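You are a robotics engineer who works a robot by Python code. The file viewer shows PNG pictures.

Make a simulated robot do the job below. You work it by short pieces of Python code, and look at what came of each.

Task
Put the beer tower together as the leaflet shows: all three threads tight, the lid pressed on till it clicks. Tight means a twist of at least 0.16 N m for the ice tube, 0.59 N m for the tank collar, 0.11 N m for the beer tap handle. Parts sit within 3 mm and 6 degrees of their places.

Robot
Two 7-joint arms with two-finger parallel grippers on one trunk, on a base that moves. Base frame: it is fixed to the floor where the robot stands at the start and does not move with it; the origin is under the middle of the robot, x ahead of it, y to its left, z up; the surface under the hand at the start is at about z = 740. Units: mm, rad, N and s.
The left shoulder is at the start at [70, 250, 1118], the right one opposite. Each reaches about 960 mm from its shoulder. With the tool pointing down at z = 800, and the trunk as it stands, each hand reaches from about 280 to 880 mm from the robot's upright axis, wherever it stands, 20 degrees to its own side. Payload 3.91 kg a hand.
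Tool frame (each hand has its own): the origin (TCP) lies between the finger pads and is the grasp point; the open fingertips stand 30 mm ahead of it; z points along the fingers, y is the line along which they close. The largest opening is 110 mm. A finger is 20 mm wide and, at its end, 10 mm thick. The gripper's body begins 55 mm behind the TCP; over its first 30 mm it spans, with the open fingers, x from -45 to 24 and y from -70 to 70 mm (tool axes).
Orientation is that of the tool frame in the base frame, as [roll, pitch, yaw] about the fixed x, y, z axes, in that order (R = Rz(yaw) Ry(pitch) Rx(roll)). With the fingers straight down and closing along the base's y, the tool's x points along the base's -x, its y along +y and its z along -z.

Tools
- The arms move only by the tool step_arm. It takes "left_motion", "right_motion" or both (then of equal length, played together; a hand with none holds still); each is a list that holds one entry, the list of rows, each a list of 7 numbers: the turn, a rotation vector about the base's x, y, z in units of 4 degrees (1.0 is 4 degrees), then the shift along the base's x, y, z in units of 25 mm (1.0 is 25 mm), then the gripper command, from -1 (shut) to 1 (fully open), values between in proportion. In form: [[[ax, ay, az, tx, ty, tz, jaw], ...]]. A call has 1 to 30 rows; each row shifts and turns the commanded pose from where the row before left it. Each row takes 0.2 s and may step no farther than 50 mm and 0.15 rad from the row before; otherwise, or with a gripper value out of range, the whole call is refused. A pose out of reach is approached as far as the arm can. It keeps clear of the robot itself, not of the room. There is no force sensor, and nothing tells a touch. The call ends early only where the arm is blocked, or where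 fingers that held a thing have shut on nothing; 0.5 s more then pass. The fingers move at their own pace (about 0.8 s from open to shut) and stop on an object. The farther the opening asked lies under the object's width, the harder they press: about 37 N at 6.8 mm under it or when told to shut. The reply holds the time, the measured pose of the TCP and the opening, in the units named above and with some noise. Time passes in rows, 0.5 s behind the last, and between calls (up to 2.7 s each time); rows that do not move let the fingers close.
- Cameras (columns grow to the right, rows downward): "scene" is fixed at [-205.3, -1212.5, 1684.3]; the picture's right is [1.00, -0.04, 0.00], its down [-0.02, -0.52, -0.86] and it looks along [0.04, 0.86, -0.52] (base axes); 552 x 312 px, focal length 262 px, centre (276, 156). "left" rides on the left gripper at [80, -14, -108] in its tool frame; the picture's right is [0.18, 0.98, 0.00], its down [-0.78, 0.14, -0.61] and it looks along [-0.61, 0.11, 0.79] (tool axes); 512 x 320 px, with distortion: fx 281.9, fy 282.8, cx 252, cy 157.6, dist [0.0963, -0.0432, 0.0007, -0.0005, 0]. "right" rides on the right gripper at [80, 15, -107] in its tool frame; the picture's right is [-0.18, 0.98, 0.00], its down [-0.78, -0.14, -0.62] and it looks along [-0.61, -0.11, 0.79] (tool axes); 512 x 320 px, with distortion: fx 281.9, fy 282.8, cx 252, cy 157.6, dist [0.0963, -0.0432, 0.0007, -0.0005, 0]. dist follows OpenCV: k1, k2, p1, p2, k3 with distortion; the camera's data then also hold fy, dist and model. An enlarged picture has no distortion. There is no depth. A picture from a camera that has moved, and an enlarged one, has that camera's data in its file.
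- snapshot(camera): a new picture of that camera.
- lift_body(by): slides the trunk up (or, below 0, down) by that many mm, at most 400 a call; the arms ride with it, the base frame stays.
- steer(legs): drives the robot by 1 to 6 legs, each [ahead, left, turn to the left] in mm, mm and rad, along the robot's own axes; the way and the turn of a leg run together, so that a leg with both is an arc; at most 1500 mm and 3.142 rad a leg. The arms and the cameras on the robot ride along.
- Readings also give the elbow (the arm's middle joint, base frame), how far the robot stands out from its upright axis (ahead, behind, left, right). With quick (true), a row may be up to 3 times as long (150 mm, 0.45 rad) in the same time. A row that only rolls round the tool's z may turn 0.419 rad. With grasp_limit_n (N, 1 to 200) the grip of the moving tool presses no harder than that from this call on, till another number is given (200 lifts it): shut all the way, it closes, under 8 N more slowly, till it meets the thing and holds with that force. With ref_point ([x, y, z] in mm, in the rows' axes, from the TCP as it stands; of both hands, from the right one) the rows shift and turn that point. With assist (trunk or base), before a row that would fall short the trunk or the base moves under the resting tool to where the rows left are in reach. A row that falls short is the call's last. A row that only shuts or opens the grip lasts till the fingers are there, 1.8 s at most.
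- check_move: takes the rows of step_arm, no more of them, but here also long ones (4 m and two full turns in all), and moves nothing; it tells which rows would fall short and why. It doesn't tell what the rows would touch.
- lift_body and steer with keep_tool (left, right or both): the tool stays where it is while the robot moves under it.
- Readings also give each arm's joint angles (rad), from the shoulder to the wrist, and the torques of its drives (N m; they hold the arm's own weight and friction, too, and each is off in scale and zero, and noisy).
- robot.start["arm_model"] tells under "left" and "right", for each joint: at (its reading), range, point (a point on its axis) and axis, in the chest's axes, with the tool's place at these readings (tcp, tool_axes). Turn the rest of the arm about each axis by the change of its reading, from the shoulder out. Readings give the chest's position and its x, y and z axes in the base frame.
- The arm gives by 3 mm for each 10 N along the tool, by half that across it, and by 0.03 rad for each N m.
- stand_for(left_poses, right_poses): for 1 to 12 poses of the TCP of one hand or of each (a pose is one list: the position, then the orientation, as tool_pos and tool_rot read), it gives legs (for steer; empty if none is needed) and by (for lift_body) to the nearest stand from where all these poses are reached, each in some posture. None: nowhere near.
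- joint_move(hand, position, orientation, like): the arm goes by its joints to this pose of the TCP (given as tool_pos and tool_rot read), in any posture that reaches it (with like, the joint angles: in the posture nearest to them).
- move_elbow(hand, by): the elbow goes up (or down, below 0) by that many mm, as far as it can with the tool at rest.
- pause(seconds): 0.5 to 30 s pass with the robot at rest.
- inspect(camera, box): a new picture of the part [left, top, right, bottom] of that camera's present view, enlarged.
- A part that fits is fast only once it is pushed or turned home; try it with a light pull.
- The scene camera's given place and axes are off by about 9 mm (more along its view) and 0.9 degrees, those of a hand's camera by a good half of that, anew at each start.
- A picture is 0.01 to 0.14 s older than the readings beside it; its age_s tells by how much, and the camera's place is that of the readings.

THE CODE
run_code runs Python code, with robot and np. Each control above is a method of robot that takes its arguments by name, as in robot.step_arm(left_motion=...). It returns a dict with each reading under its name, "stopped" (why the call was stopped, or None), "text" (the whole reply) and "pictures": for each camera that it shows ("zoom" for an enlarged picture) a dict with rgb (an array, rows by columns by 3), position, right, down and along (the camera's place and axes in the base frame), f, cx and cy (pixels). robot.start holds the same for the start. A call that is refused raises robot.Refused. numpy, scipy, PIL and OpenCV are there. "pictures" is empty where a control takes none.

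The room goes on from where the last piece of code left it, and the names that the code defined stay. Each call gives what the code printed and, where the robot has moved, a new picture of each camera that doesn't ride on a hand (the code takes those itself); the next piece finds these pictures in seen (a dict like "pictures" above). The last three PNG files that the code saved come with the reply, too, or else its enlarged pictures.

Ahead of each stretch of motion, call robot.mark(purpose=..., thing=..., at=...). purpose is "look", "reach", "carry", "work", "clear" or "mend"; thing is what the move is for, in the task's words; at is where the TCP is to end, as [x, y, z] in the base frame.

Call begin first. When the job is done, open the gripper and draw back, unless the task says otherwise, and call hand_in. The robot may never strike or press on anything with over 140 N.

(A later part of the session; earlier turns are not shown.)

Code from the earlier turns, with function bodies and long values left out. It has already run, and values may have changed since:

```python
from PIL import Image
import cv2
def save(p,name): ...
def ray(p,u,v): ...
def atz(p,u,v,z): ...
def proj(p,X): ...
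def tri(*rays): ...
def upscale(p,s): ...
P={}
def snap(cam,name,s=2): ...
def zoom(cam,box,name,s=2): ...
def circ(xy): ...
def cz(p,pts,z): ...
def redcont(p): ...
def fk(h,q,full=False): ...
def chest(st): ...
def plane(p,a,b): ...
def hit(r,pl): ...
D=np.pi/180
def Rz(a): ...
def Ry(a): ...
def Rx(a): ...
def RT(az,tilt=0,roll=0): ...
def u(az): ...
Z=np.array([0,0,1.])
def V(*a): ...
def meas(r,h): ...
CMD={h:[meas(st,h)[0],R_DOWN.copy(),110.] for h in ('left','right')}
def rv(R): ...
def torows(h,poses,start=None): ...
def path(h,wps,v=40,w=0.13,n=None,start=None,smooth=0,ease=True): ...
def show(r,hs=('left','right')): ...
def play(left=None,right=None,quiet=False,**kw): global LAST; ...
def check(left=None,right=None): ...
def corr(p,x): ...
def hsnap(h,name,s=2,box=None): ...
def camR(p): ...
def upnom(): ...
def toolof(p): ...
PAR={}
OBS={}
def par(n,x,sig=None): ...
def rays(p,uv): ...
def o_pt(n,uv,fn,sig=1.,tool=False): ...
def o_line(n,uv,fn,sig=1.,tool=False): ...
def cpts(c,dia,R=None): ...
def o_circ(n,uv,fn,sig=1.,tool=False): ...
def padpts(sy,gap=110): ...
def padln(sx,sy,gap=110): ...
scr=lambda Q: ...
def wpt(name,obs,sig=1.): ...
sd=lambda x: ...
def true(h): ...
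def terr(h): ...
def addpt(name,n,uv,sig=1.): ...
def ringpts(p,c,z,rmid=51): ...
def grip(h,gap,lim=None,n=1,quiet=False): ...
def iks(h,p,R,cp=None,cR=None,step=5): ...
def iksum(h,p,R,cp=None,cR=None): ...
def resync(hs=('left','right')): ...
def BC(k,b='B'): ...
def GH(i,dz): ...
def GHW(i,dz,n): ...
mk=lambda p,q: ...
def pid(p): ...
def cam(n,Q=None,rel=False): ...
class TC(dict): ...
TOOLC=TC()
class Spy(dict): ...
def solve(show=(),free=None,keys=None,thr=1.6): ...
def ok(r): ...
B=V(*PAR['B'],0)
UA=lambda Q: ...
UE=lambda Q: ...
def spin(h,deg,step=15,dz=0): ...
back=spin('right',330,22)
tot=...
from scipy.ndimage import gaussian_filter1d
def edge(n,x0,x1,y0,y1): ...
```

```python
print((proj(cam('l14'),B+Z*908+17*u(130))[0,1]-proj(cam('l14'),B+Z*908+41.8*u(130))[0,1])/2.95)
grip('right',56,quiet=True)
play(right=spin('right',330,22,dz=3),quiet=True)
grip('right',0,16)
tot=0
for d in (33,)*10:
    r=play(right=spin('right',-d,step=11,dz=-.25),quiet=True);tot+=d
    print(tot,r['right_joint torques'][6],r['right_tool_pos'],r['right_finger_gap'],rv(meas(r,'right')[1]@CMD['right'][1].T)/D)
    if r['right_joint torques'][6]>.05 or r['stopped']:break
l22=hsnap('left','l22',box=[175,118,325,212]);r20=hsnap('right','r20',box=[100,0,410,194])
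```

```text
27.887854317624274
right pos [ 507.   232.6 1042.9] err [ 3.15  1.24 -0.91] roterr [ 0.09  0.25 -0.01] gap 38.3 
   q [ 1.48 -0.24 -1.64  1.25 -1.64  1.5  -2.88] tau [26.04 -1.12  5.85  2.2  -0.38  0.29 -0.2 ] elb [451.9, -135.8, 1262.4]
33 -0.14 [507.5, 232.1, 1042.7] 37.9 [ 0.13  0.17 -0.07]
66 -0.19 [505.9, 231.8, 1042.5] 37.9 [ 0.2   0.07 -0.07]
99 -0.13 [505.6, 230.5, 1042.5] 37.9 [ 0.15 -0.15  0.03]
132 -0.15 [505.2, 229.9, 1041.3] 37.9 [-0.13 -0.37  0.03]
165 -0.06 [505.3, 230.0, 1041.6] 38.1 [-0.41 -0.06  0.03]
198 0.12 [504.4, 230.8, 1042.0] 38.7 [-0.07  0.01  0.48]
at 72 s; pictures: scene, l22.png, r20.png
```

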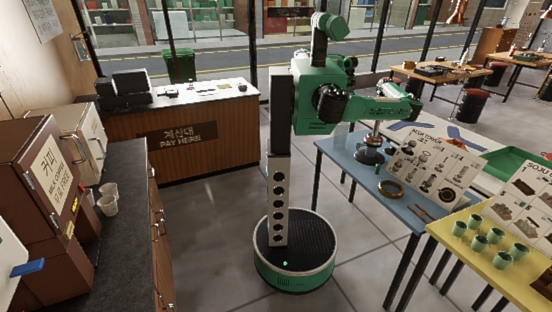

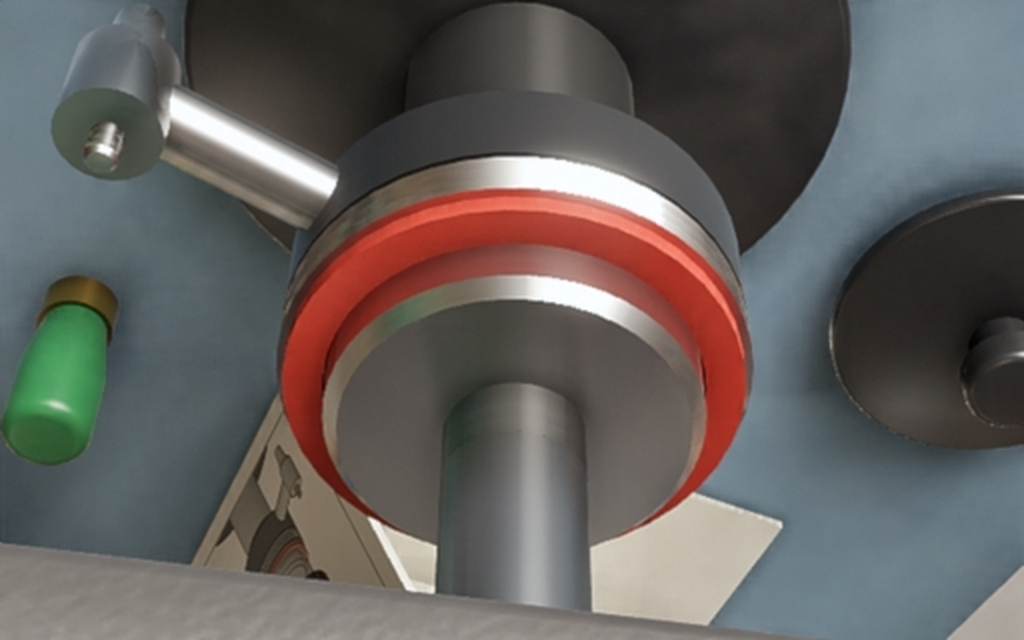

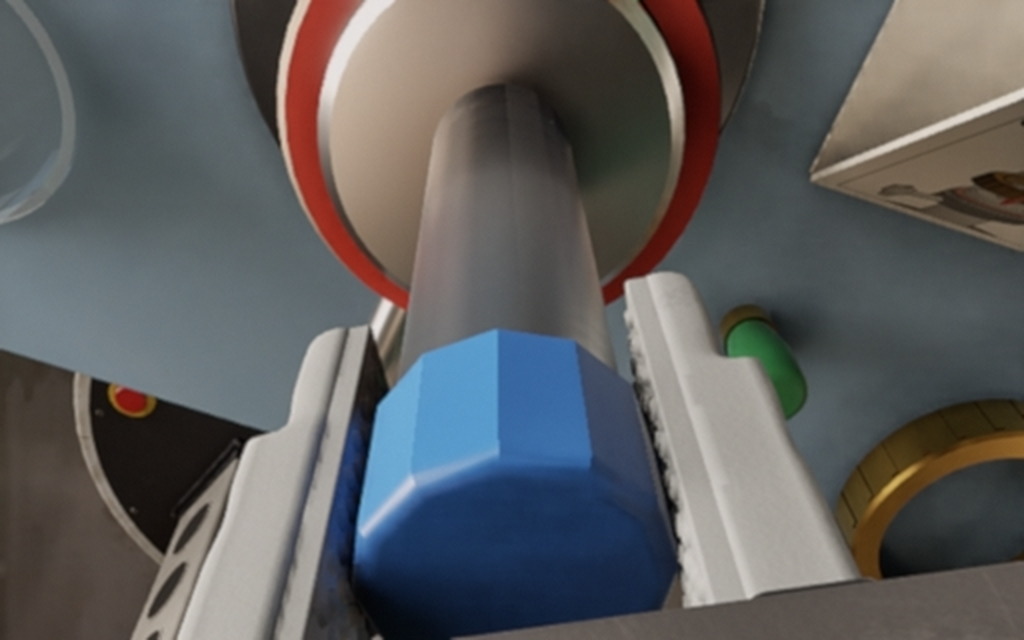

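```python
r=play(right=spin('right',-12,step=4),grasp_limit_n=24)
l23=hsnap('left','l23',box=[175,118,325,212]);r21=hsnap('right','r21',box=[100,0,410,194])
for n in ('l22','l23'):
    a_=edge(n,518,532,290,310);b_=edge(n,518,532,372,412);print(n,round((b_-a_)/2.95,2))
```

```text
right pos [ 504.4  230.8 1041.6] err [ 0.55 -0.56 -0.71] roterr [0.04 0.18 0.97] gap 37.8 
   q [ 1.41 -0.23 -1.55  1.25 -1.74  1.57  0.77] tau [24.34 -4.14  4.98  3.48  0.04  0.09  0.49] elb [449.6, -137.6, 1237.5]
l22 28.5
l23 28.51
at 73 s; pictures: scene, l23.png, r21.png
```

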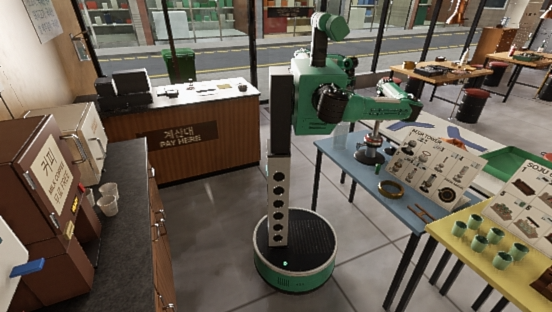

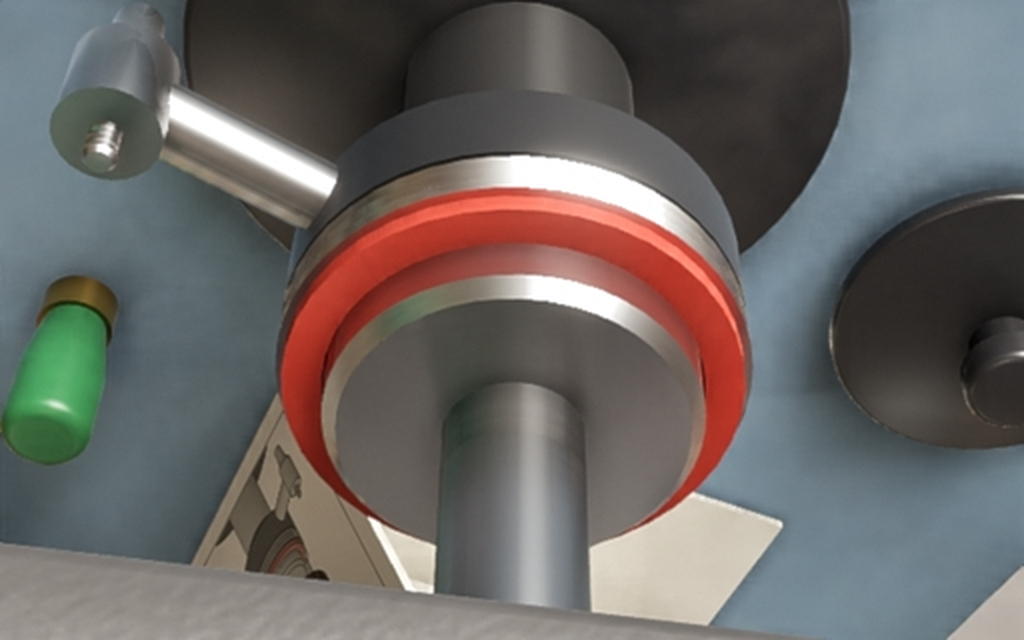

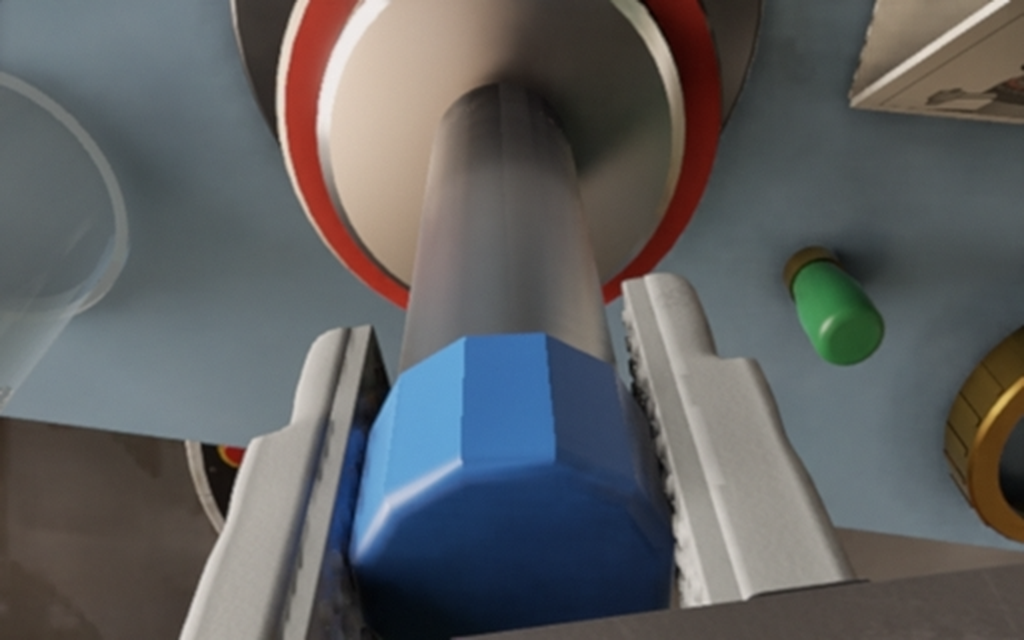

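```python
C=V(*PAR['C'],0);T=V(*PAR['T'],0);RC=66.1
def vpose(h,c,az,zc,gap=54,out=0,tilt=None):
    "hand at azimuth az of the collar, fingertip corners touching its side at height zc, drawn back by out"
    tilt=tilt or (38 if h=='left' else 55);R=RT(az+180,tilt,0 if h=='left' else 180)
    tip=V(-9.6 if h=='left' else 9.6,0,29.6)
    return (V(c[0],c[1],zc)+u(az)*(np.sqrt(RC**2-(gap/2)**2)+out)-R@tip,R,gap)
def best(h,p,R,sw=85):
    o=[x for x in iks(h,p,R) if x[1][5]*(1 if h=='right' else -1)>0 and x[1][2]<0.5]
    if not o:return None
    x=min(o,key=lambda x:abs(x[0]-sw));return x[0],x[1],x[2].round(),x[3].round()
for nm,c_,z,azs in (('pick',C,754,(135,125)),('high',B,1130,(120,)),('low',B,892,(125,100,70,40,20))):
    for az in azs:
        for h,a_ in (('left',az),('right',az-180)):
            p,R,_=vpose(h,c_,a_,z);print(nm,h,a_,iksum(h,p,R),best(h,p,R))
print(T)
```

```text
pick left 135  q6-:-35..125 (85, array([ 0.98,  0.33, -1.97,  1.75,  0.15, -0.86,  1.29]), array([ 384.,  365., 1076.]), array([357.,  29., 922.]))
pick right -45  q6+:5..145 q6-:5..130 (85, array([ 0.92,  0.37, -1.44,  0.66, -1.05,  1.58, -2.27]), array([ 373., -373., 1070.]), array([ 675., -289.,  872.]))
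pick left 125  q6+:5..20,40..80 q6-:-35..130 (85, array([ 0.96,  0.4 , -1.91,  1.73,  0.27, -0.7 ,  0.99]), array([ 375.,  388., 1076.]), array([384.,  52., 922.]))
pick right -55  q6+:5..145 q6-:5..125 (85, array([ 0.86,  0.5 , -1.39,  0.85, -1.  ,  1.43, -2.13]), array([ 345., -422., 1067.]), array([ 642., -316.,  872.]))
high left 120  q6+:25..150 q6-:25..135,150..150 (85, array([ 0.84,  1.46, -0.8 ,  2.25,  1.74, -1.02, -0.33]), array([ 125.,  649., 1268.]), array([ 405.,  407., 1298.]))
high right -60  q6+:0..150 q6-:0..110,140..150 (85, array([ 1.45,  0.22, -1.52,  1.37, -0.83,  1.06, -1.18]), array([ 463., -313., 1253.]), array([ 629.,   18., 1248.]))
low left 125  q6+:-15..105,145..165 q6-:-15..120,145..165 (85, array([ 0.1 ,  1.19, -0.59,  2.08,  1.23, -0.74, -0.38]), array([ 104.,  620., 1140.]), array([ 390.,  398., 1060.]))
low right -55  q6+:-15..140 q6-:-15..110,140..140 (85, array([ 1.16,  0.05, -1.67,  0.95, -0.81,  1.1 , -1.66]), array([ 436., -247., 1136.]), array([ 648.,   30., 1010.]))
low left 100  q6+:10..125,155..165 q6-:10..125,155..165 (85, array([ 0.45,  1.16, -0.83,  1.84,  1.69, -0.96, -1.07]), array([ 159.,  612., 1145.]), array([ 471.,  432., 1060.]))
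low right -80  q6+:-20..140 q6-:-20..110,125..140 (85, array([ 1.12,  0.28, -1.71,  1.43, -1.11,  0.54, -1.1 ]), array([ 420., -338., 1128.]), array([ 549.,  -11., 1010.]))
low left 70  q6+:30..130 q6-:30..130 (85, array([ 0.86,  1.  , -1.17,  1.53,  1.89, -1.3 , -1.6 ]), array([ 252.,  578., 1151.]), array([ 576.,  422., 1060.]))
low right -110  q6+:-25..85,120..140 q6-:-25..35,55..140 (85, array([ 1.11,  0.32, -1.83,  1.77, -2.82,  0.47,  0.88]), array([ 413., -353., 1122.]), array([ 422.,   -0., 1010.]))
low left 40  q6+:50..140 q6-:50..140 (85, array([ 1.07,  0.76, -1.36,  1.25,  1.88, -1.6 , -2.02]), array([ 338.,  514., 1155.]), array([ 662.,  362., 1060.]))
low right -140  q6-:-30..-25,-5..140 None
low left 20  q6+:60..140 q6-:60..140 (85, array([ 1.14,  0.61, -1.43,  1.12,  1.79, -1.76, -2.28]), array([ 380.,  464., 1157.]), array([ 697.,  301., 1060.]))
low right -160  q6+:-30..45,105..120 q6-:-30..120 (105, array([ 1.35, -0.27, -2.22,  1.73, -2.85,  1.46,  2.14]), array([ 439., -123., 1203.]), array([ 275.,  147., 1010.]))
[335.76 380.49   0.  ]
at 73 s; pictures: none, as the robot has not moved
```

```python
p0,R0_,_=CMD['right']
for tilt in (55,48,62):
    seq=[(p0+Z*75,R0_,54),vpose('right',C+Z*0,-55,830,out=15,tilt=tilt),vpose('right',C,-55,754,tilt=tilt),vpose('right',C,-55,1130,tilt=tilt),vpose('right',B,-58,1130,tilt=tilt),vpose('right',B,-58,892,tilt=tilt)]+[vpose('right',B,a_,892,tilt=tilt) for a_ in range(-70,-201,-10)]
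    check(right=seq)
```

```text
right hand would fall short: row 19, 20 (row 19: the arm would meet the robot's body; short by 11.0 mm and 0.122 rad; no clear posture reaches the last pose from here; it does with the base 0.0 mm ahead and 100.0 to the left; it does with the tool turned by [0.279, -0.105, 0.436] rad about the base axes; with assist the robot looks for a place from which the rows are in reach)
right hand would fall short: row 19, 20 (row 19: the arm would meet the robot's body; short by 7.0 mm and 0.087 rad; no clear posture reaches the last pose from here; it does with the base 0.0 mm ahead and 100.0 to the left; it does with the tool turned by [0.332, -0.122, 0.384] rad about the base axes; with assist the robot looks for a place from which the rows are in reach)
right hand would fall short: row 19, 20 (row 19: the arm would meet the robot's body; short by 14.0 mm and 0.14 rad; no clear posture reaches the last pose from here; it does with the base 0.0 mm ahead and 100.0 to the left; it does with the tool turned by [0.227, -0.087, 0.454] rad about the base axes; with assist the robot looks for a place from which the rows are in reach)
at 73 s; pictures: scene
```

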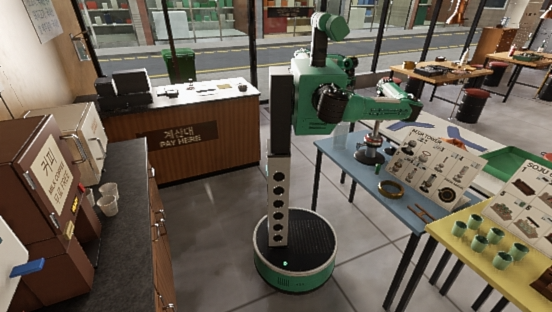

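```python
for uv in ((165,230),(72,315),(330,350)):print('cup',atz(cam('g5'),*uv,862))
TILT={'left':38,'right':52}
def vpose(h,c,az,zc,gap=54,out=0,tilt=None):
    R=RT(az+180,tilt or TILT[h],0 if h=='left' else 180);tip=V(-9.6 if h=='left' else 9.6,0,29.6)
    return (V(c[0],c[1],zc)+u(az)*(np.sqrt(RC**2-(gap/2)**2)+out)-R@tip,R,gap)
robot.mark(purpose='clear',thing='ice tube',at=(CMD['right'][0]+Z*80).tolist())
grip('right',58,quiet=True)
pre=vpose('right',C,-50,805,out=15)
pr=path('right',[(CMD['right'][0]+Z*85,),pre],smooth=.8)
pl_=path('left',[(T+V(1,0,985),RT(-50))],v=20)
if ok(check(pl_+[pl_[-1]]*(len(pr)-len(pl_)),pr)):
    robot.mark(purpose='reach',thing='tank',at=(T+Z*915).tolist())
    play(pl_,pr);terr('left');terr('right')
    l24=hsnap('left','l24',box=[80,0,420,212]);r22=hsnap('right','r22',box=[80,0,420,212])
```

```text
cup [ 620.23 -470.96  862.  ]
cup [ 649.27 -547.41  862.  ]
cup [ 711.55 -434.95  862.  ]
every row is in reach
left pos [332.6 378.4 989.2] err [-4.16 -2.09  4.2 ] roterr [-0.07 -0.1   0.06] gap 109.7 
   q [ 1.32  1.54 -1.75  2.41  1.24 -1.29  0.05] tau [ 6.35  4.15  6.99  2.    0.01 -0.04 -0.03] elb [102.8, 653.0, 1287.5]
right pos [ 568.7 -194.7  815.1] err [ 0.56  0.05 -0.56] roterr [-0.04  0.09  0.01] gap 55.1 
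   q [ 0.88  0.54 -1.25  0.98 -1.17  1.53 -2.02] tau [26.03  3.39  4.1   6.36  0.    0.37 -0.14] elb [343.7, -439.3, 1075.5]
left true [332.71 379.66 988.88] err [-4.05 -0.82  3.88] rot [-0.18 -0.06  0.11]
right true [ 569.42 -196.36  813.93] err [ 1.28 -1.61 -1.72] rot [ 0.01  0.   -0.17]
at 78 s; pictures: scene, l24.png, r22.png
```

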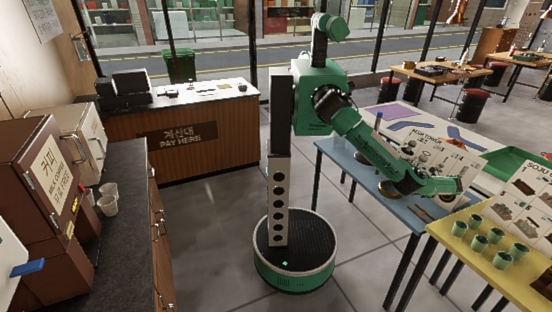

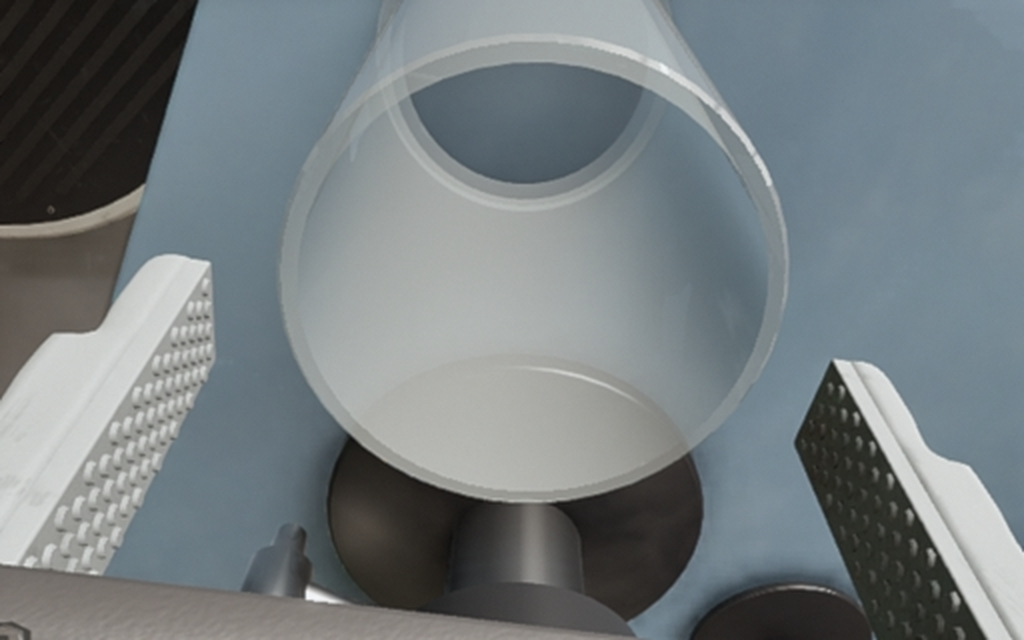

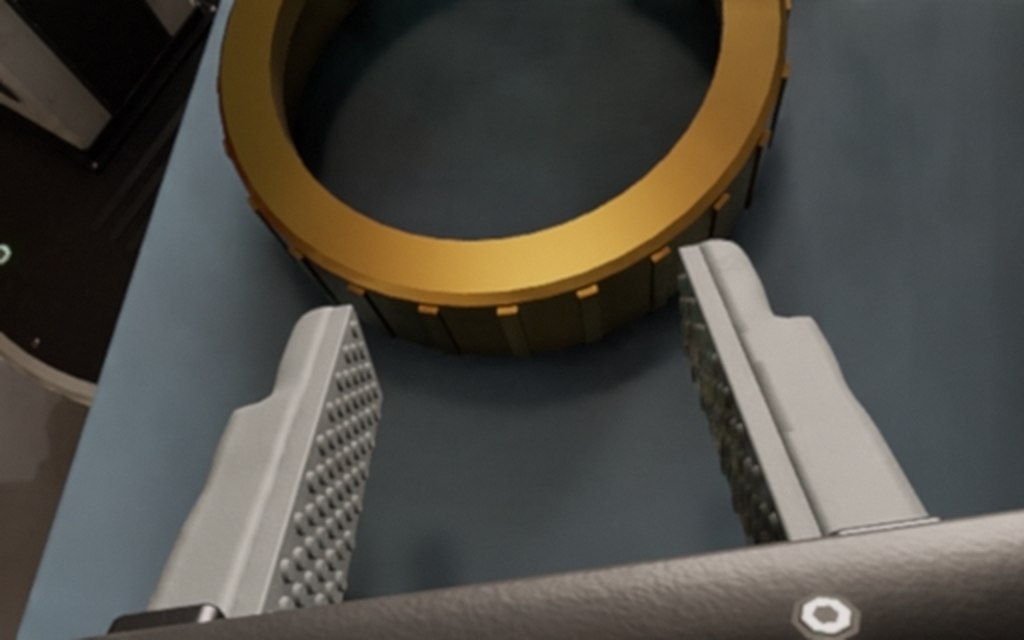

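```python
OBS['to_l24']=o_circ('l24',[(279,270),(297,365),(350,436),(430,486),(530,503),(630,481),(715,432),(770,350),(790,260),(775,180),(720,103),(640,53),(540,33),(440,50),(360,98),(300,175)],BC('ttop','T'))
OBS['ti_l24']=o_circ('l24',[(297,280),(315,365),(365,430),(440,476),(530,491),(625,470),(705,422),(755,345),(768,265),(748,195),(690,120),(620,77),(535,62),(450,76),(360,138),(315,200)],lambda Q:(np.r_[Q['T'],Q['ttop'][0]],Q['tin'][0]),1.5)
OBS['tb_l24']=o_circ('l24',[(412,100),(435,143),(478,175),(525,184),(575,173),(620,137),(641,95)],lambda Q:(np.r_[Q['T'],Q['table'][0]],Q['tin'][0]))
OBS['ci_r22']=o_circ('r22',[(281,3),(271,70),(285,135),(320,186),(390,226),(480,239),(570,221),(650,172),(705,98),(722,20)],BC('ctop','C'))
OBS['co_r22']=o_circ('r22',[(232,3),(218,85),(240,178),(275,232),(325,272),(390,298),(470,306),(550,297),(625,267),(690,225),(742,170),(775,105),(786,40)],BC('cout','C'))
OBS['cb_r22']=o_circ('r22',[(370,326),(425,348),(485,356),(555,350),(630,325)],lambda Q:(np.r_[Q['C'],Q['table'][0]],Q['cout'][1]),2)
solve(['left','right','table','T','ttop','tin','C','ctop','cout'])
T=V(*PAR['T'],0);C=V(*PAR['C'],0);e=TOOLC['l24'][0]-CMD['left'][0];print(e)
tg=T+Z*914-e
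play(left=path('left',[(tg+Z*55,),(tg,)],v=16,smooth=.3));terr('left')
l25=hsnap('left','l25',box=[80,0,420,212])
```

```text
left [-0.24 -0.22  0.55 -1.6   0.01  0.51] +- [0.07 0.06 0.06 0.19 0.37 0.44]
right [-0.08  0.5   0.4  -2.38  5.6   5.71] +- [0.07 0.06 0.06 0.17 0.37 0.43]
table [737.89] +- [0.71]
T [335.55 380.37] +- [0.37 0.35]
ttop [937.65 101.85] +- [0.68 0.27]
tin [93.37] +- [0.24]
C [ 500.44 -114.61] +- [0.44 0.44]
ctop [769.9  103.93] +- [0.67 0.31]
cout [767.56 132.26] +- [0.69 0.38]
{'pl2': 5.6, 'pl4': 3.5, 'pl5': 2.4, 'pl7': 2.7, 'cr1g': 1.8, 'gi3b': 2.5, 'bch_r6': 1.7, 'ghi': 2.4, 'gho_l': 1.7, 'bch_r8': 1.8, 'ghib_l11': 2.0, 'knob_r8': 1.7, 'cc': 2.3}
[-3.63 -0.35  3.57]
left pos [335.9 378.  912.7] err [-3.27 -2.72  2.27] roterr [-0.02 -0.06  0.06] gap 109.7 
   q [ 1.31  1.44 -1.97  2.31  1.07 -1.12  0.12] tau [ 7.59  4.84  6.79  3.22 -0.03 -0.1   0.04] elb [135.7, 644.9, 1272.3]
left true [335.43 380.41 913.66] err [-3.74 -0.32  3.24] rot [-0.18 -0.04  0.07]
at 80 s; pictures: scene, l25.png
```

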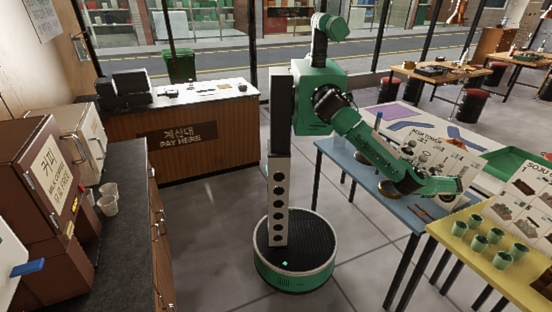

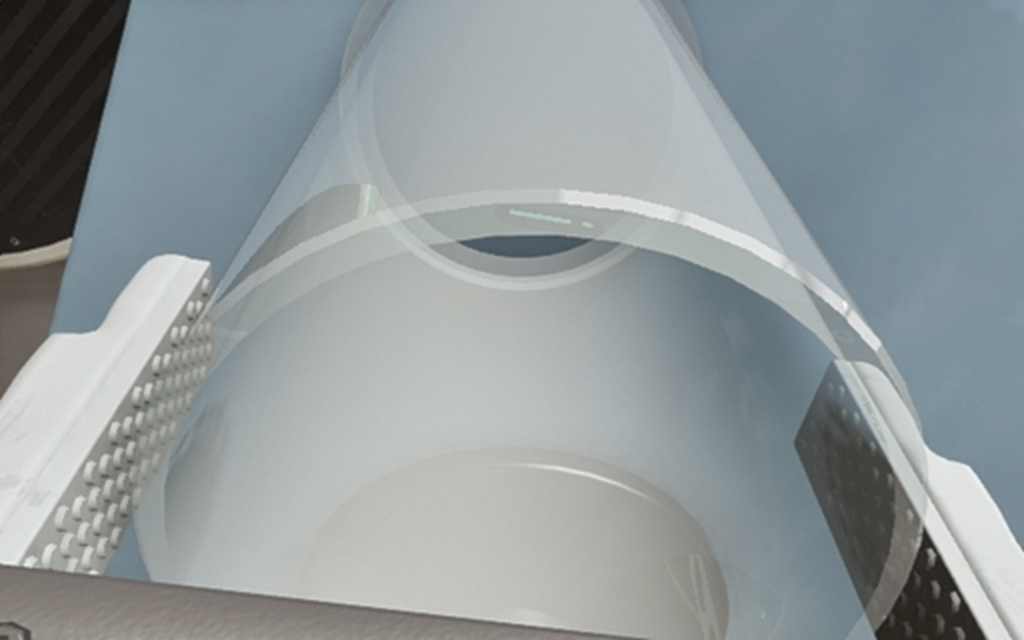

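```python
grip('left',0,22)
l26=hsnap('left','l26',box=[80,0,420,212])
B=V(*PAR['B'],0);p0=CMD['left'][0]
pl_=path('left',[(p0+V(0,0,60),),(V(400,350,1225),RT(-50)),(V(450,295,1285),),(B+Z*1285,),(B+Z*1256,)],smooth=.7)
r=check(pl_)
for x in pl_:print(x[0],iksum('left',x[0],x[1]))
```

```text
left pos [336.4 378.2 912.8] err [-2.77 -2.52  2.37] roterr [-0.1   0.03  0.06] gap 101.4 
   q [ 1.31  1.44 -1.96  2.31  1.07 -1.12  0.11] tau [ 7.55  4.82  6.53  3.3  -0.07  0.   -0.08] elb [133.4, 644.2, 1270.2]
every row is in reach
[339.17 380.72 929.46]  q6+:45..75,120..165 q6-:45..110,120..165
[340.67 379.97 967.31]  q6+:55..70,120..160 q6-:55..160
[ 347.29  376.62 1004.4 ]  q6+:60..65,125..160 q6-:60..160
[ 356.08  372.19 1041.18]  q6-:60..155
[ 364.86  367.75 1077.95]  q6-:65..150
[ 373.65  363.31 1114.72]  q6+:145..150 q6-:65..150
[ 382.44  358.87 1151.5 ]  q6+:135..145 q6-:70..145
[ 391.22  354.43 1188.27]  q6+:125..145 q6-:70..145
[ 402.29  346.41 1222.41]  q6+:70..70,125..145 q6-:70..145
[ 419.95  328.06 1248.94]  q6+:75..80,125..140 q6-:75..140
[ 440.03  305.94 1272.13]  q6+:75..85,130..140 q6-:75..140
[ 462.53  280.7  1284.19]  q6+:75..95,130..140 q6-:75..140
[ 487.47  252.32 1285.  ]  q6+:75..100,135..135 q6-:75..135
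[ 505.02  232.32 1273.55]  q6+:75..100 q6-:75..135
[ 506.   231.2 1256. ]  q6+:75..105 q6-:75..135
at 81 s; pictures: scene, l26.png
```

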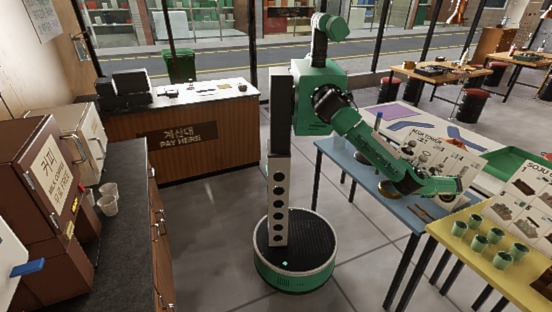

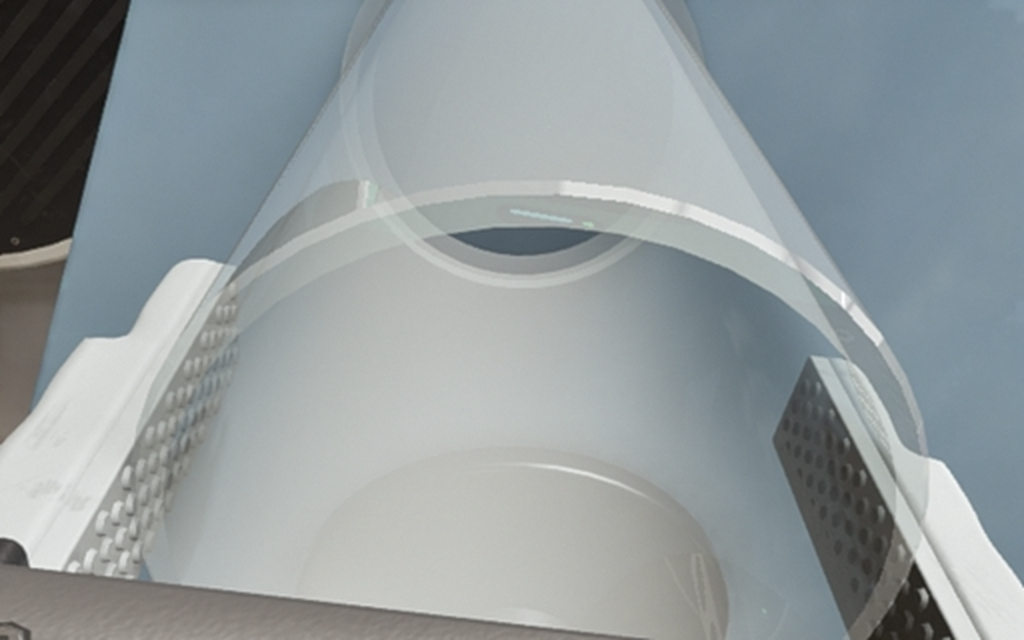

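```python
tg=B+V(1,1,1091)
pl_=path('left',[(p0+V(0,0,60),),(V(400,350,1225),RT(-50)),(V(450,295,1285),),(B+V(1,1,1285),),(tg,)],v=34,smooth=.7)
robot.mark(purpose='carry',thing='tank',at=(B+Z*1067).tolist())
play(left=pl_);terr('left')
l27=hsnap('left','l27',box=[170,0,340,106]);s10=zoom('scene',[330,100,422,152],'s10')
def enh(n,lo=None,hi=None):
    im=P[n]['rgb'];lab=cv2.cvtColor(im,cv2.COLOR_RGB2LAB);lab[...,0]=cv2.createCLAHE(5,(4,4)).apply(lab[...,0]);Image.fromarray(cv2.cvtColor(lab,cv2.COLOR_LAB2RGB)).save(n+'e.png')
enh('l27')
```

```text
left pos [ 504.1  229.4 1092.6] err [-2.9 -2.8  1.6] roterr [-0.26  0.05  0.06] gap 101.4 
   q [ 1.63  0.93 -1.67  2.07  1.58 -1.51  0.27] tau [19.05 -0.38  9.79 -0.71  0.02  0.03 -0.05] elb [325.2, 554.8, 1307.3]
left true [ 504.01  230.69 1091.86] err [-2.99 -1.51  0.86] rot [-0.13  0.02  0.05]
at 86 s; pictures: scene, l27.png, s10.png, l27e.png
```

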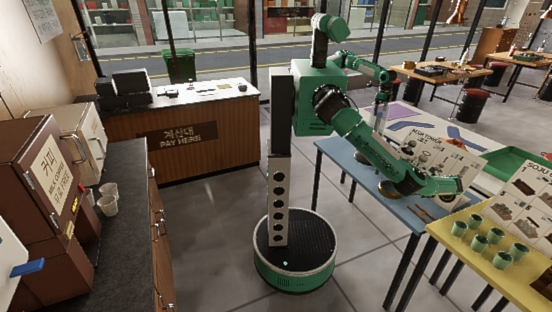

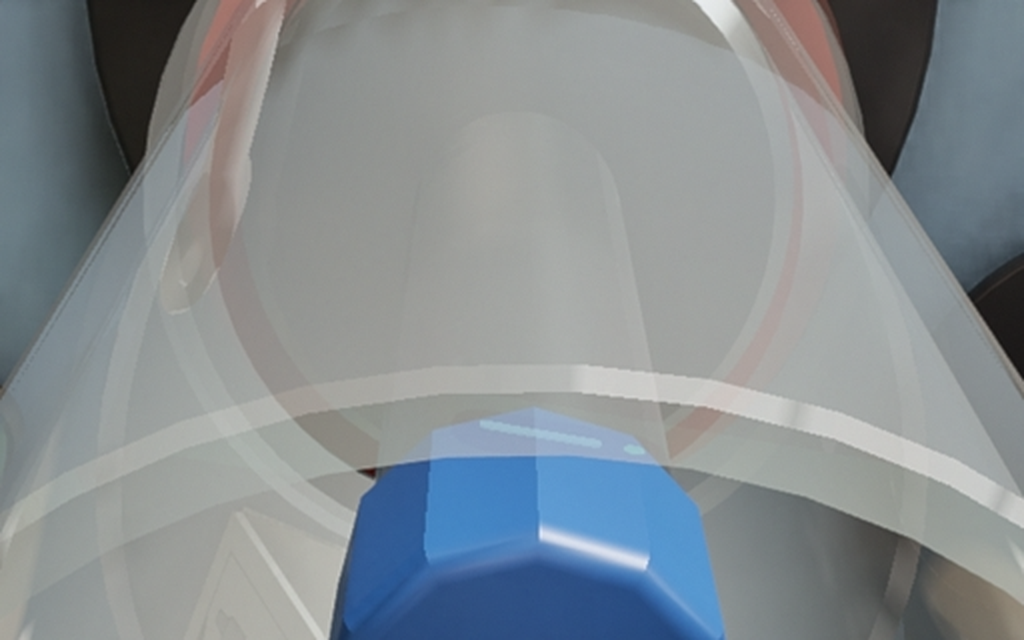

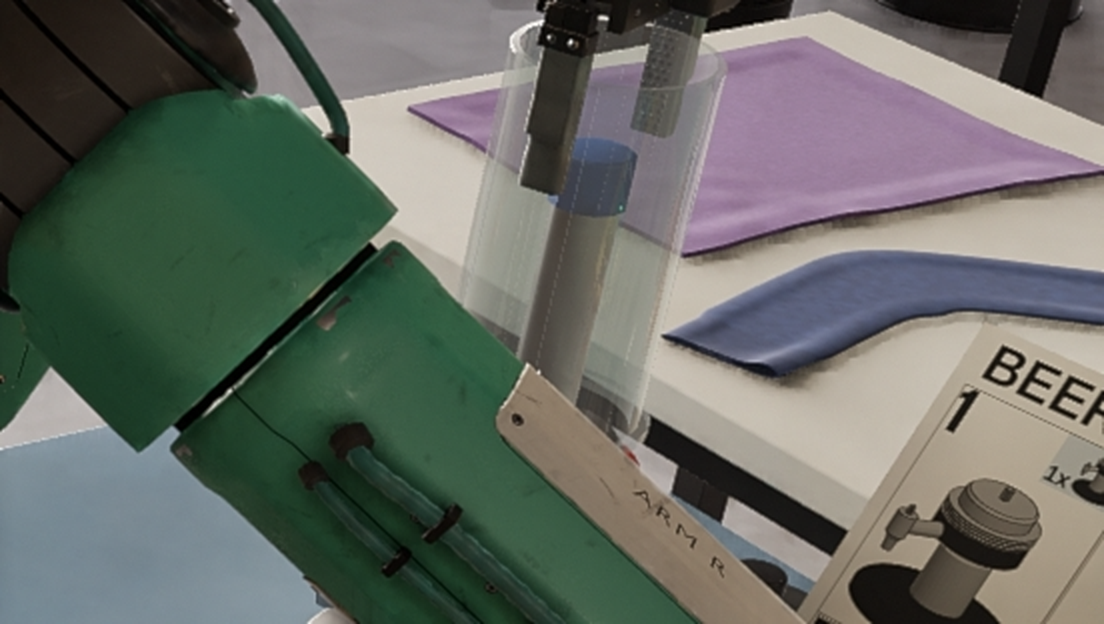

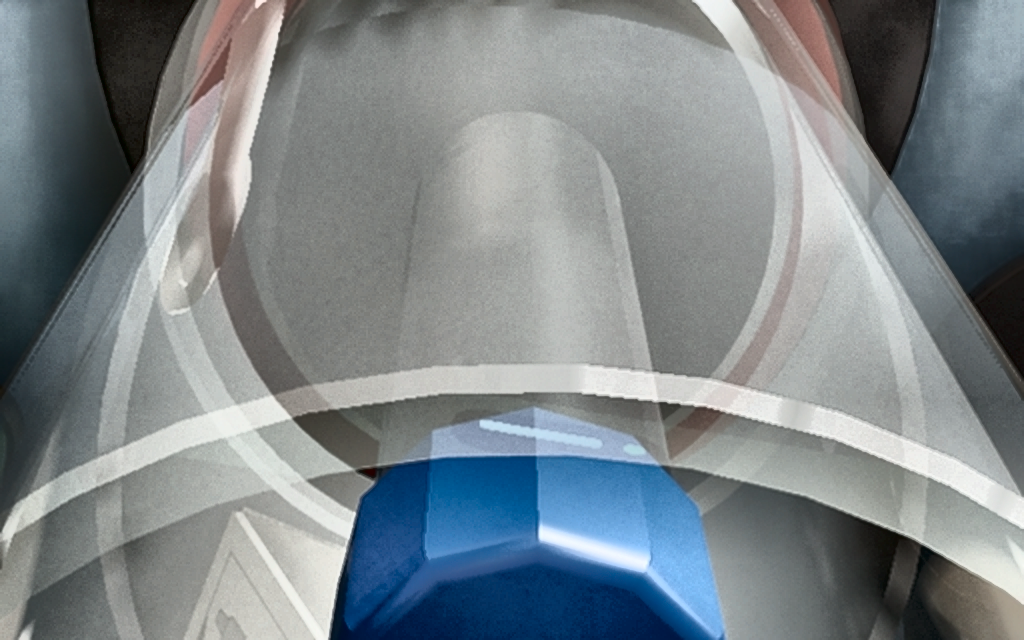

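```python
zb=toolof(l27)[0][2]-175.3
a1=cz(cam('l27'),[(209,200),(229,305),(288,412),(368,478),(802,205),(785,315),(735,407),(672,465)],zb)
a2=cz(cam('l27'),[(249,210),(268,305),(325,396),(375,440),(790,195),(772,300),(720,386),(665,432)],904.2)
a3=cz(cam('l27'),[(697,3),(745,70),(772,150),(774,220),(750,310),(712,370),(273,200),(290,290)],908)
print(zb,a1,a2,a3)
d=np.r_[a2[0]-a1[0],0];print(d)
if np.linalg.norm(d)<5:
    p0=CMD['left'][0];dz=zb-892.2+1.5
    play(left=path('left',[(p0+d-Z*6,),(p0+d-Z*dz,)],v=6));terr('left')
    l28=hsnap('left','l28',box=[170,0,340,106]);enh('l28')
```

```text
916.556334526286 (array([504.22, 231.32]), np.float64(93.30086686606076), np.float64(0.3036448653646922)) (array([506.27, 231.97]), np.float64(88.73396317023649), np.float64(0.19355836906366342)) (array([505.58, 233.64]), np.float64(81.01888579342585), np.float64(0.07860078226450819))
[2.05 0.66 0.  ]
left pos [ 507.1  231.6 1069.7] err [-1.95 -1.25  4.56] roterr [-0.26  0.05  0.06] gap 101.4 
   q [ 1.58  0.92 -1.68  2.05  1.53 -1.47  0.26] tau [19.25 -0.01  9.97 -0.43 -0.02 -0.01 -0.06] elb [324.8, 556.8, 1297.6]
left true [ 506.55  232.2  1068.21] err [-2.51 -0.66  3.06] rot [-0.04  0.07 -0.01]
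at 87 s; pictures: scene, l28.png, l28e.png
```

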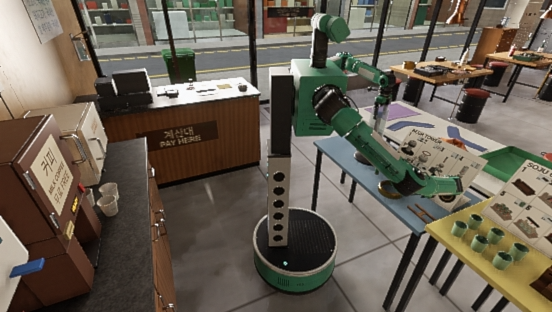

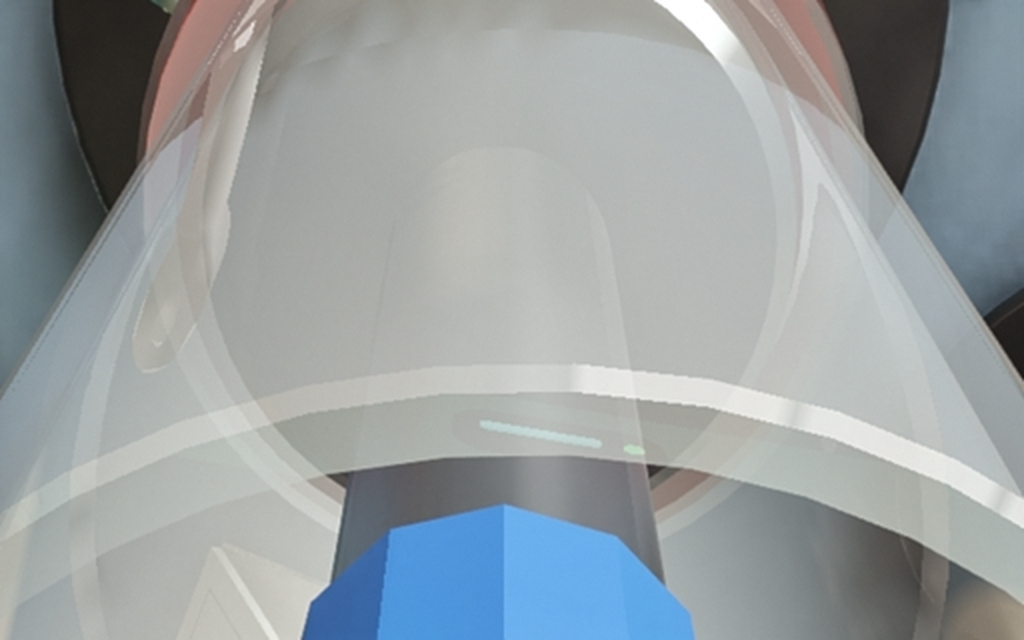

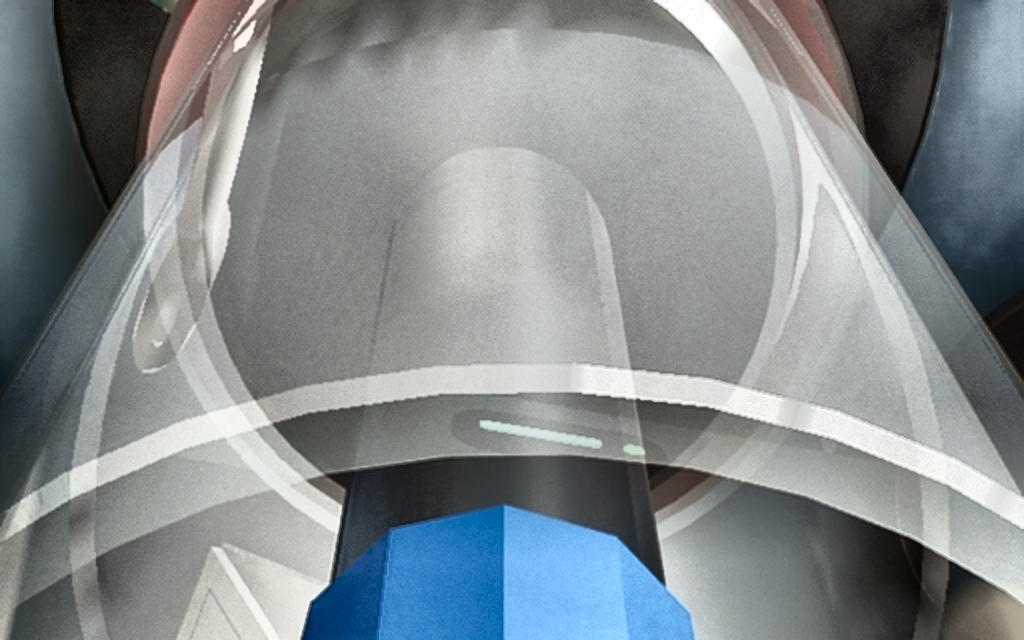

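```python
play(left=path('left',[(CMD['left'][0]-Z*2.5,)],v=4));terr('left')
robot.mark(purpose='clear',thing='tank',at=(B+Z*1150).tolist())
grip('left',110)
def dcyl(X,c,r,z0,z1):
    X=np.atleast_2d(X);dr=np.hypot(*(X[:,:2]-np.array(c)[:2]).T)-r;dz=np.maximum(X[:,2]-z1,z0-X[:,2])
    return np.where((dr>0)|(dz>0),np.hypot(np.maximum(dr,0),np.maximum(dz,0)),np.maximum(dr,dz))
LF0=atz(cam('s5'),474,258,738);LF1=atz(cam('g5'),569,209,738);LF2=hit(ray(cam('a'),582,306),plane(cam('R0'),(775,0),(1020,335)));print(LF0,LF1,LF2)
def dleaf(X):
    X=np.atleast_2d(X)-LF0;a_=LF1-LF0;b_=LF2-LF0;s_=np.clip(X@a_/(a_@a_),0,1);t_=np.clip(X@b_/(b_@b_),0,1)
    return np.linalg.norm(X-s_[:,None]*a_-t_[:,None]*b_,axis=1)
def clear(E,W):
    X=E+np.linspace(0,1,25)[:,None]*(W-E);rr=np.linspace(68,56,25)
    return min((dcyl(X,B,51,738,1092)-rr).min(),(dcyl(X,PAR['tap'],13,800,882)-rr).min()),(dleaf(X)-rr).min()
def scan(h,p,R,cp=None,cR=None):
    o={x[0]:x for x in iks(h,p,R,cp,cR) if x[1][5]*(1 if h=='right' else -1)>0}
    return ' '.join('%d:%d/%d'%(k,*clear(o[k][2],o[k][3])) for k in (45,60,75,90,105,120) if k in o)
for bx,by,hd in ((0,0,0),(0,0,20),(0,-100,0),(0,-100,20),(-60,0,10)):
    cp=V(5+bx,1+by,1295);cR=Rz(hd);print(bx,by,hd)
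    for h,c_,a_,z in (('left',C,130,754),('left',C,130,900),('left',C,140,754),('left',B,30,892),('right',C,-40,754),('right',B,-55,892)):
        print('  ',h,a_,z,scan(h,*vpose(h,c_,a_,z)[:2],cp,cR))
```

```text
left pos [ 505.9  229.2 1069.7] err [-3.15 -3.65  7.06] roterr [-0.26  0.05  0.06] gap 101.4 
   q [ 1.58  0.92 -1.68  2.05  1.53 -1.47  0.26] tau [17.51 -0.51  8.67 -0.7  -0.26 -0.15  0.02] elb [329.9, 556.1, 1296.0]
left true [ 506.09  231.56 1067.69] err [-2.96 -1.29  5.05] rot [-0.2   0.13  0.04]
left pos [ 506.6  231.1 1064.8] err [-2.45 -1.75  2.16] roterr [-0.26  0.05  0.06] gap 110.0 
   q [ 1.58  0.92 -1.68  2.05  1.53 -1.47  0.26] tau [18.09  0.1   9.22  0.17  0.05 -0.1   0.  ] elb [329.9, 556.1, 1296.0]
[555.43  98.87 738.  ] [ 732.9  -288.59  738.  ] [ 669.93  130.94 1014.24]
0 0 0
   left 130 754 45:28/195 60:23/195 75:29/193 90:6/191 105:-23/189 120:-30/189
   left 130 900 45:71/249 60:43/244 75:17/239 90:1/235 105:15/234 120:42/238
   left 140 754 45:43/223 60:34/219 75:38/214 90:3/208 105:-28/203 120:-15/202
   left 30 892 60:44/151 75:53/151 90:59/151 105:62/151 120:63/151
   right -40 754 45:414/36 60:419/36 75:421/36 90:422/36 105:422/36 120:422/36
   right -55 892 45:132/7 60:132/7 75:132/7 90:132/7 105:132/7 120:132/7
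0 0 20
   left 130 754 45:48/195 60:41/195 75:43/195 90:52/195 105:37/195 120:25/195
   left 130 900 45:94/252 60:75/252 75:56/251 90:43/251 105:46/251 120:62/252
   left 140 754 45:68/224 60:58/224 75:58/224 90:63/223 105:41/223 120:35/224
   left 30 892 60:13/151 75:18/151 90:22/151 105:25/151 120:25/151
   right -40 754 45:420/36 60:423/36 75:423/36 90:423/36 105:423/36 120:423/36
   right -55 892 45:132/7 60:132/7 75:132/7 90:132/7 105:132/7 120:132/7
0 -100 0
   left 130 754 45:53/195 60:42/195 75:40/195 90:40/195 105:9/194 120:-17/193
   left 130 900 45:100/252 60:78/252 75:54/250 90:32/248 105:31/247 120:47/246
   left 140 754 45:72/224 60:57/224 75:52/222 90:40/219 105:0/214 120:-13/209
   left 30 892 75:24/151 90:31/151 105:36/151 120:40/151
   right -40 754 45:423/36 60:423/36 75:423/36 90:423/36 105:423/36 120:423/36
   right -55 892 45:132/7 60:132/7 75:132/7 90:132/7 105:132/7 120:132/7
0 -100 20
   left 130 754 45:65/195 60:56/195 75:53/195 90:58/195 105:57/195 120:39/195
   left 130 900 45:112/252 60:97/252 75:81/252 90:66/252 105:63/252 120:72/252
   left 140 754 45:89/224 60:76/224 75:71/224 90:75/224 105:63/224 120:46/224
   left 30 892 60:-25/149 75:-19/150 90:-14/150 105:-10/150 120:-8/150
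   right -40 754 45:423/36 60:423/36 75:423/36 90:423/36 105:423/36 120:423/36
   right -55 892 45:132/7 60:132/7 75:132/7 90:132/7 105:132/7 120:132/7
-60 0 10
   left 130 754 45:51/195 60:44/195 75:46/195 90:54/195 105:46/195 120:35/195
   left 130 900 45:97/252 60:79/252 75:62/252 90:50/252 105:52/252 120:66/252
   left 140 754 45:72/224 60:63/224 75:62/224 90:71/224 105:53/224 120:45/224
   left 30 892 45:-4/151 60:1/151 75:6/151 90:9/151 105:12/151 120:12/151
   right -40 754 45:404/36 60:410/36 75:413/36 90:414/36 105:414/36 120:413/36
   right -55 892 45:132/7 60:132/7 75:132/7 90:132/7 105:132/7 120:132/7
at 88 s; pictures: scene
```

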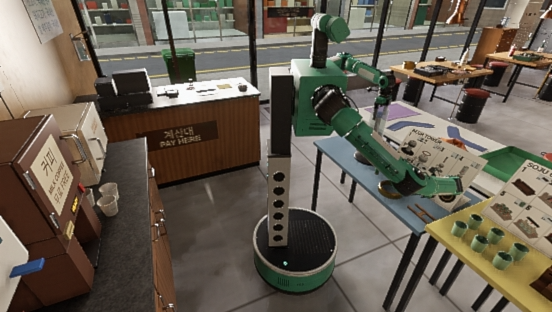

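```python
p0=CMD['left'][0]
play(left=path('left',[(p0+Z*85,)],v=25),quiet=True)
l29=hsnap('left','l29',box=[80,0,420,212])
robot.mark(purpose='reach',thing='tank collar',at=vpose('left',C,130,754)[0].tolist())
r=robot.steer(legs=[[0,0,0.35]],keep_tool='both');LAST=r;print(r['text'])
for h in CMD:terr(h)
l30=hsnap('left','l30',box=[80,0,420,212]);r23=hsnap('right','r23',box=[80,0,420,212])
```

```text
time: 93.4
left_tool_pos: [506.2, 231.0, 1151.7]
left_tool_rot: [-3.141, 0.001, 2.278]
left_finger_gap: 110.0
left_joint angles: [1.676, 0.424, -1.58, 1.749, 1.669, -1.587, 0.108]
left_joint torques: [23.12, -0.25, 9.85, -1.81, 0.06, -0.12, 0.03]
left_elbow: [275.1, 524.1, 1335.5]
right_tool_pos: [569.2, -193.6, 813.9]
right_tool_rot: [-3.137, -0.908, 2.269]
right_finger_gap: 55.1
right_joint angles: [0.595, 1.033, -1.115, 1.314, -0.995, 1.326, -2.028]
right_joint torques: [16.46, 11.73, 4.97, 5.2, 0.05, 0.27, -0.17]
right_elbow: [393.5, -477.0, 1119.2]
trunk travel left (down, up): [-732.0, 208.0]
robot x, y, heading: [-2.0, 1.2, 0.354]
stands out: [624.0, 290.0, 458.0, 662.0]
chest position: [4.1, 1.5, 1296.8]
chest axes: [[0.9376, 0.3478, -0.0037], [-0.3478, 0.9376, 0.0012], [0.0039, 0.0002, 1.0]]
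left true [ 504.99  231.85 1151.61] err [-4.07 -1.    3.97] rot [ 0.16 -0.01  0.53]
right true [ 569.67 -193.66  814.15] err [ 1.53  1.1  -1.51] rot [-0.03  0.22  0.35]
at 93 s; pictures: scene, l29.png, l30.png, r23.png
```

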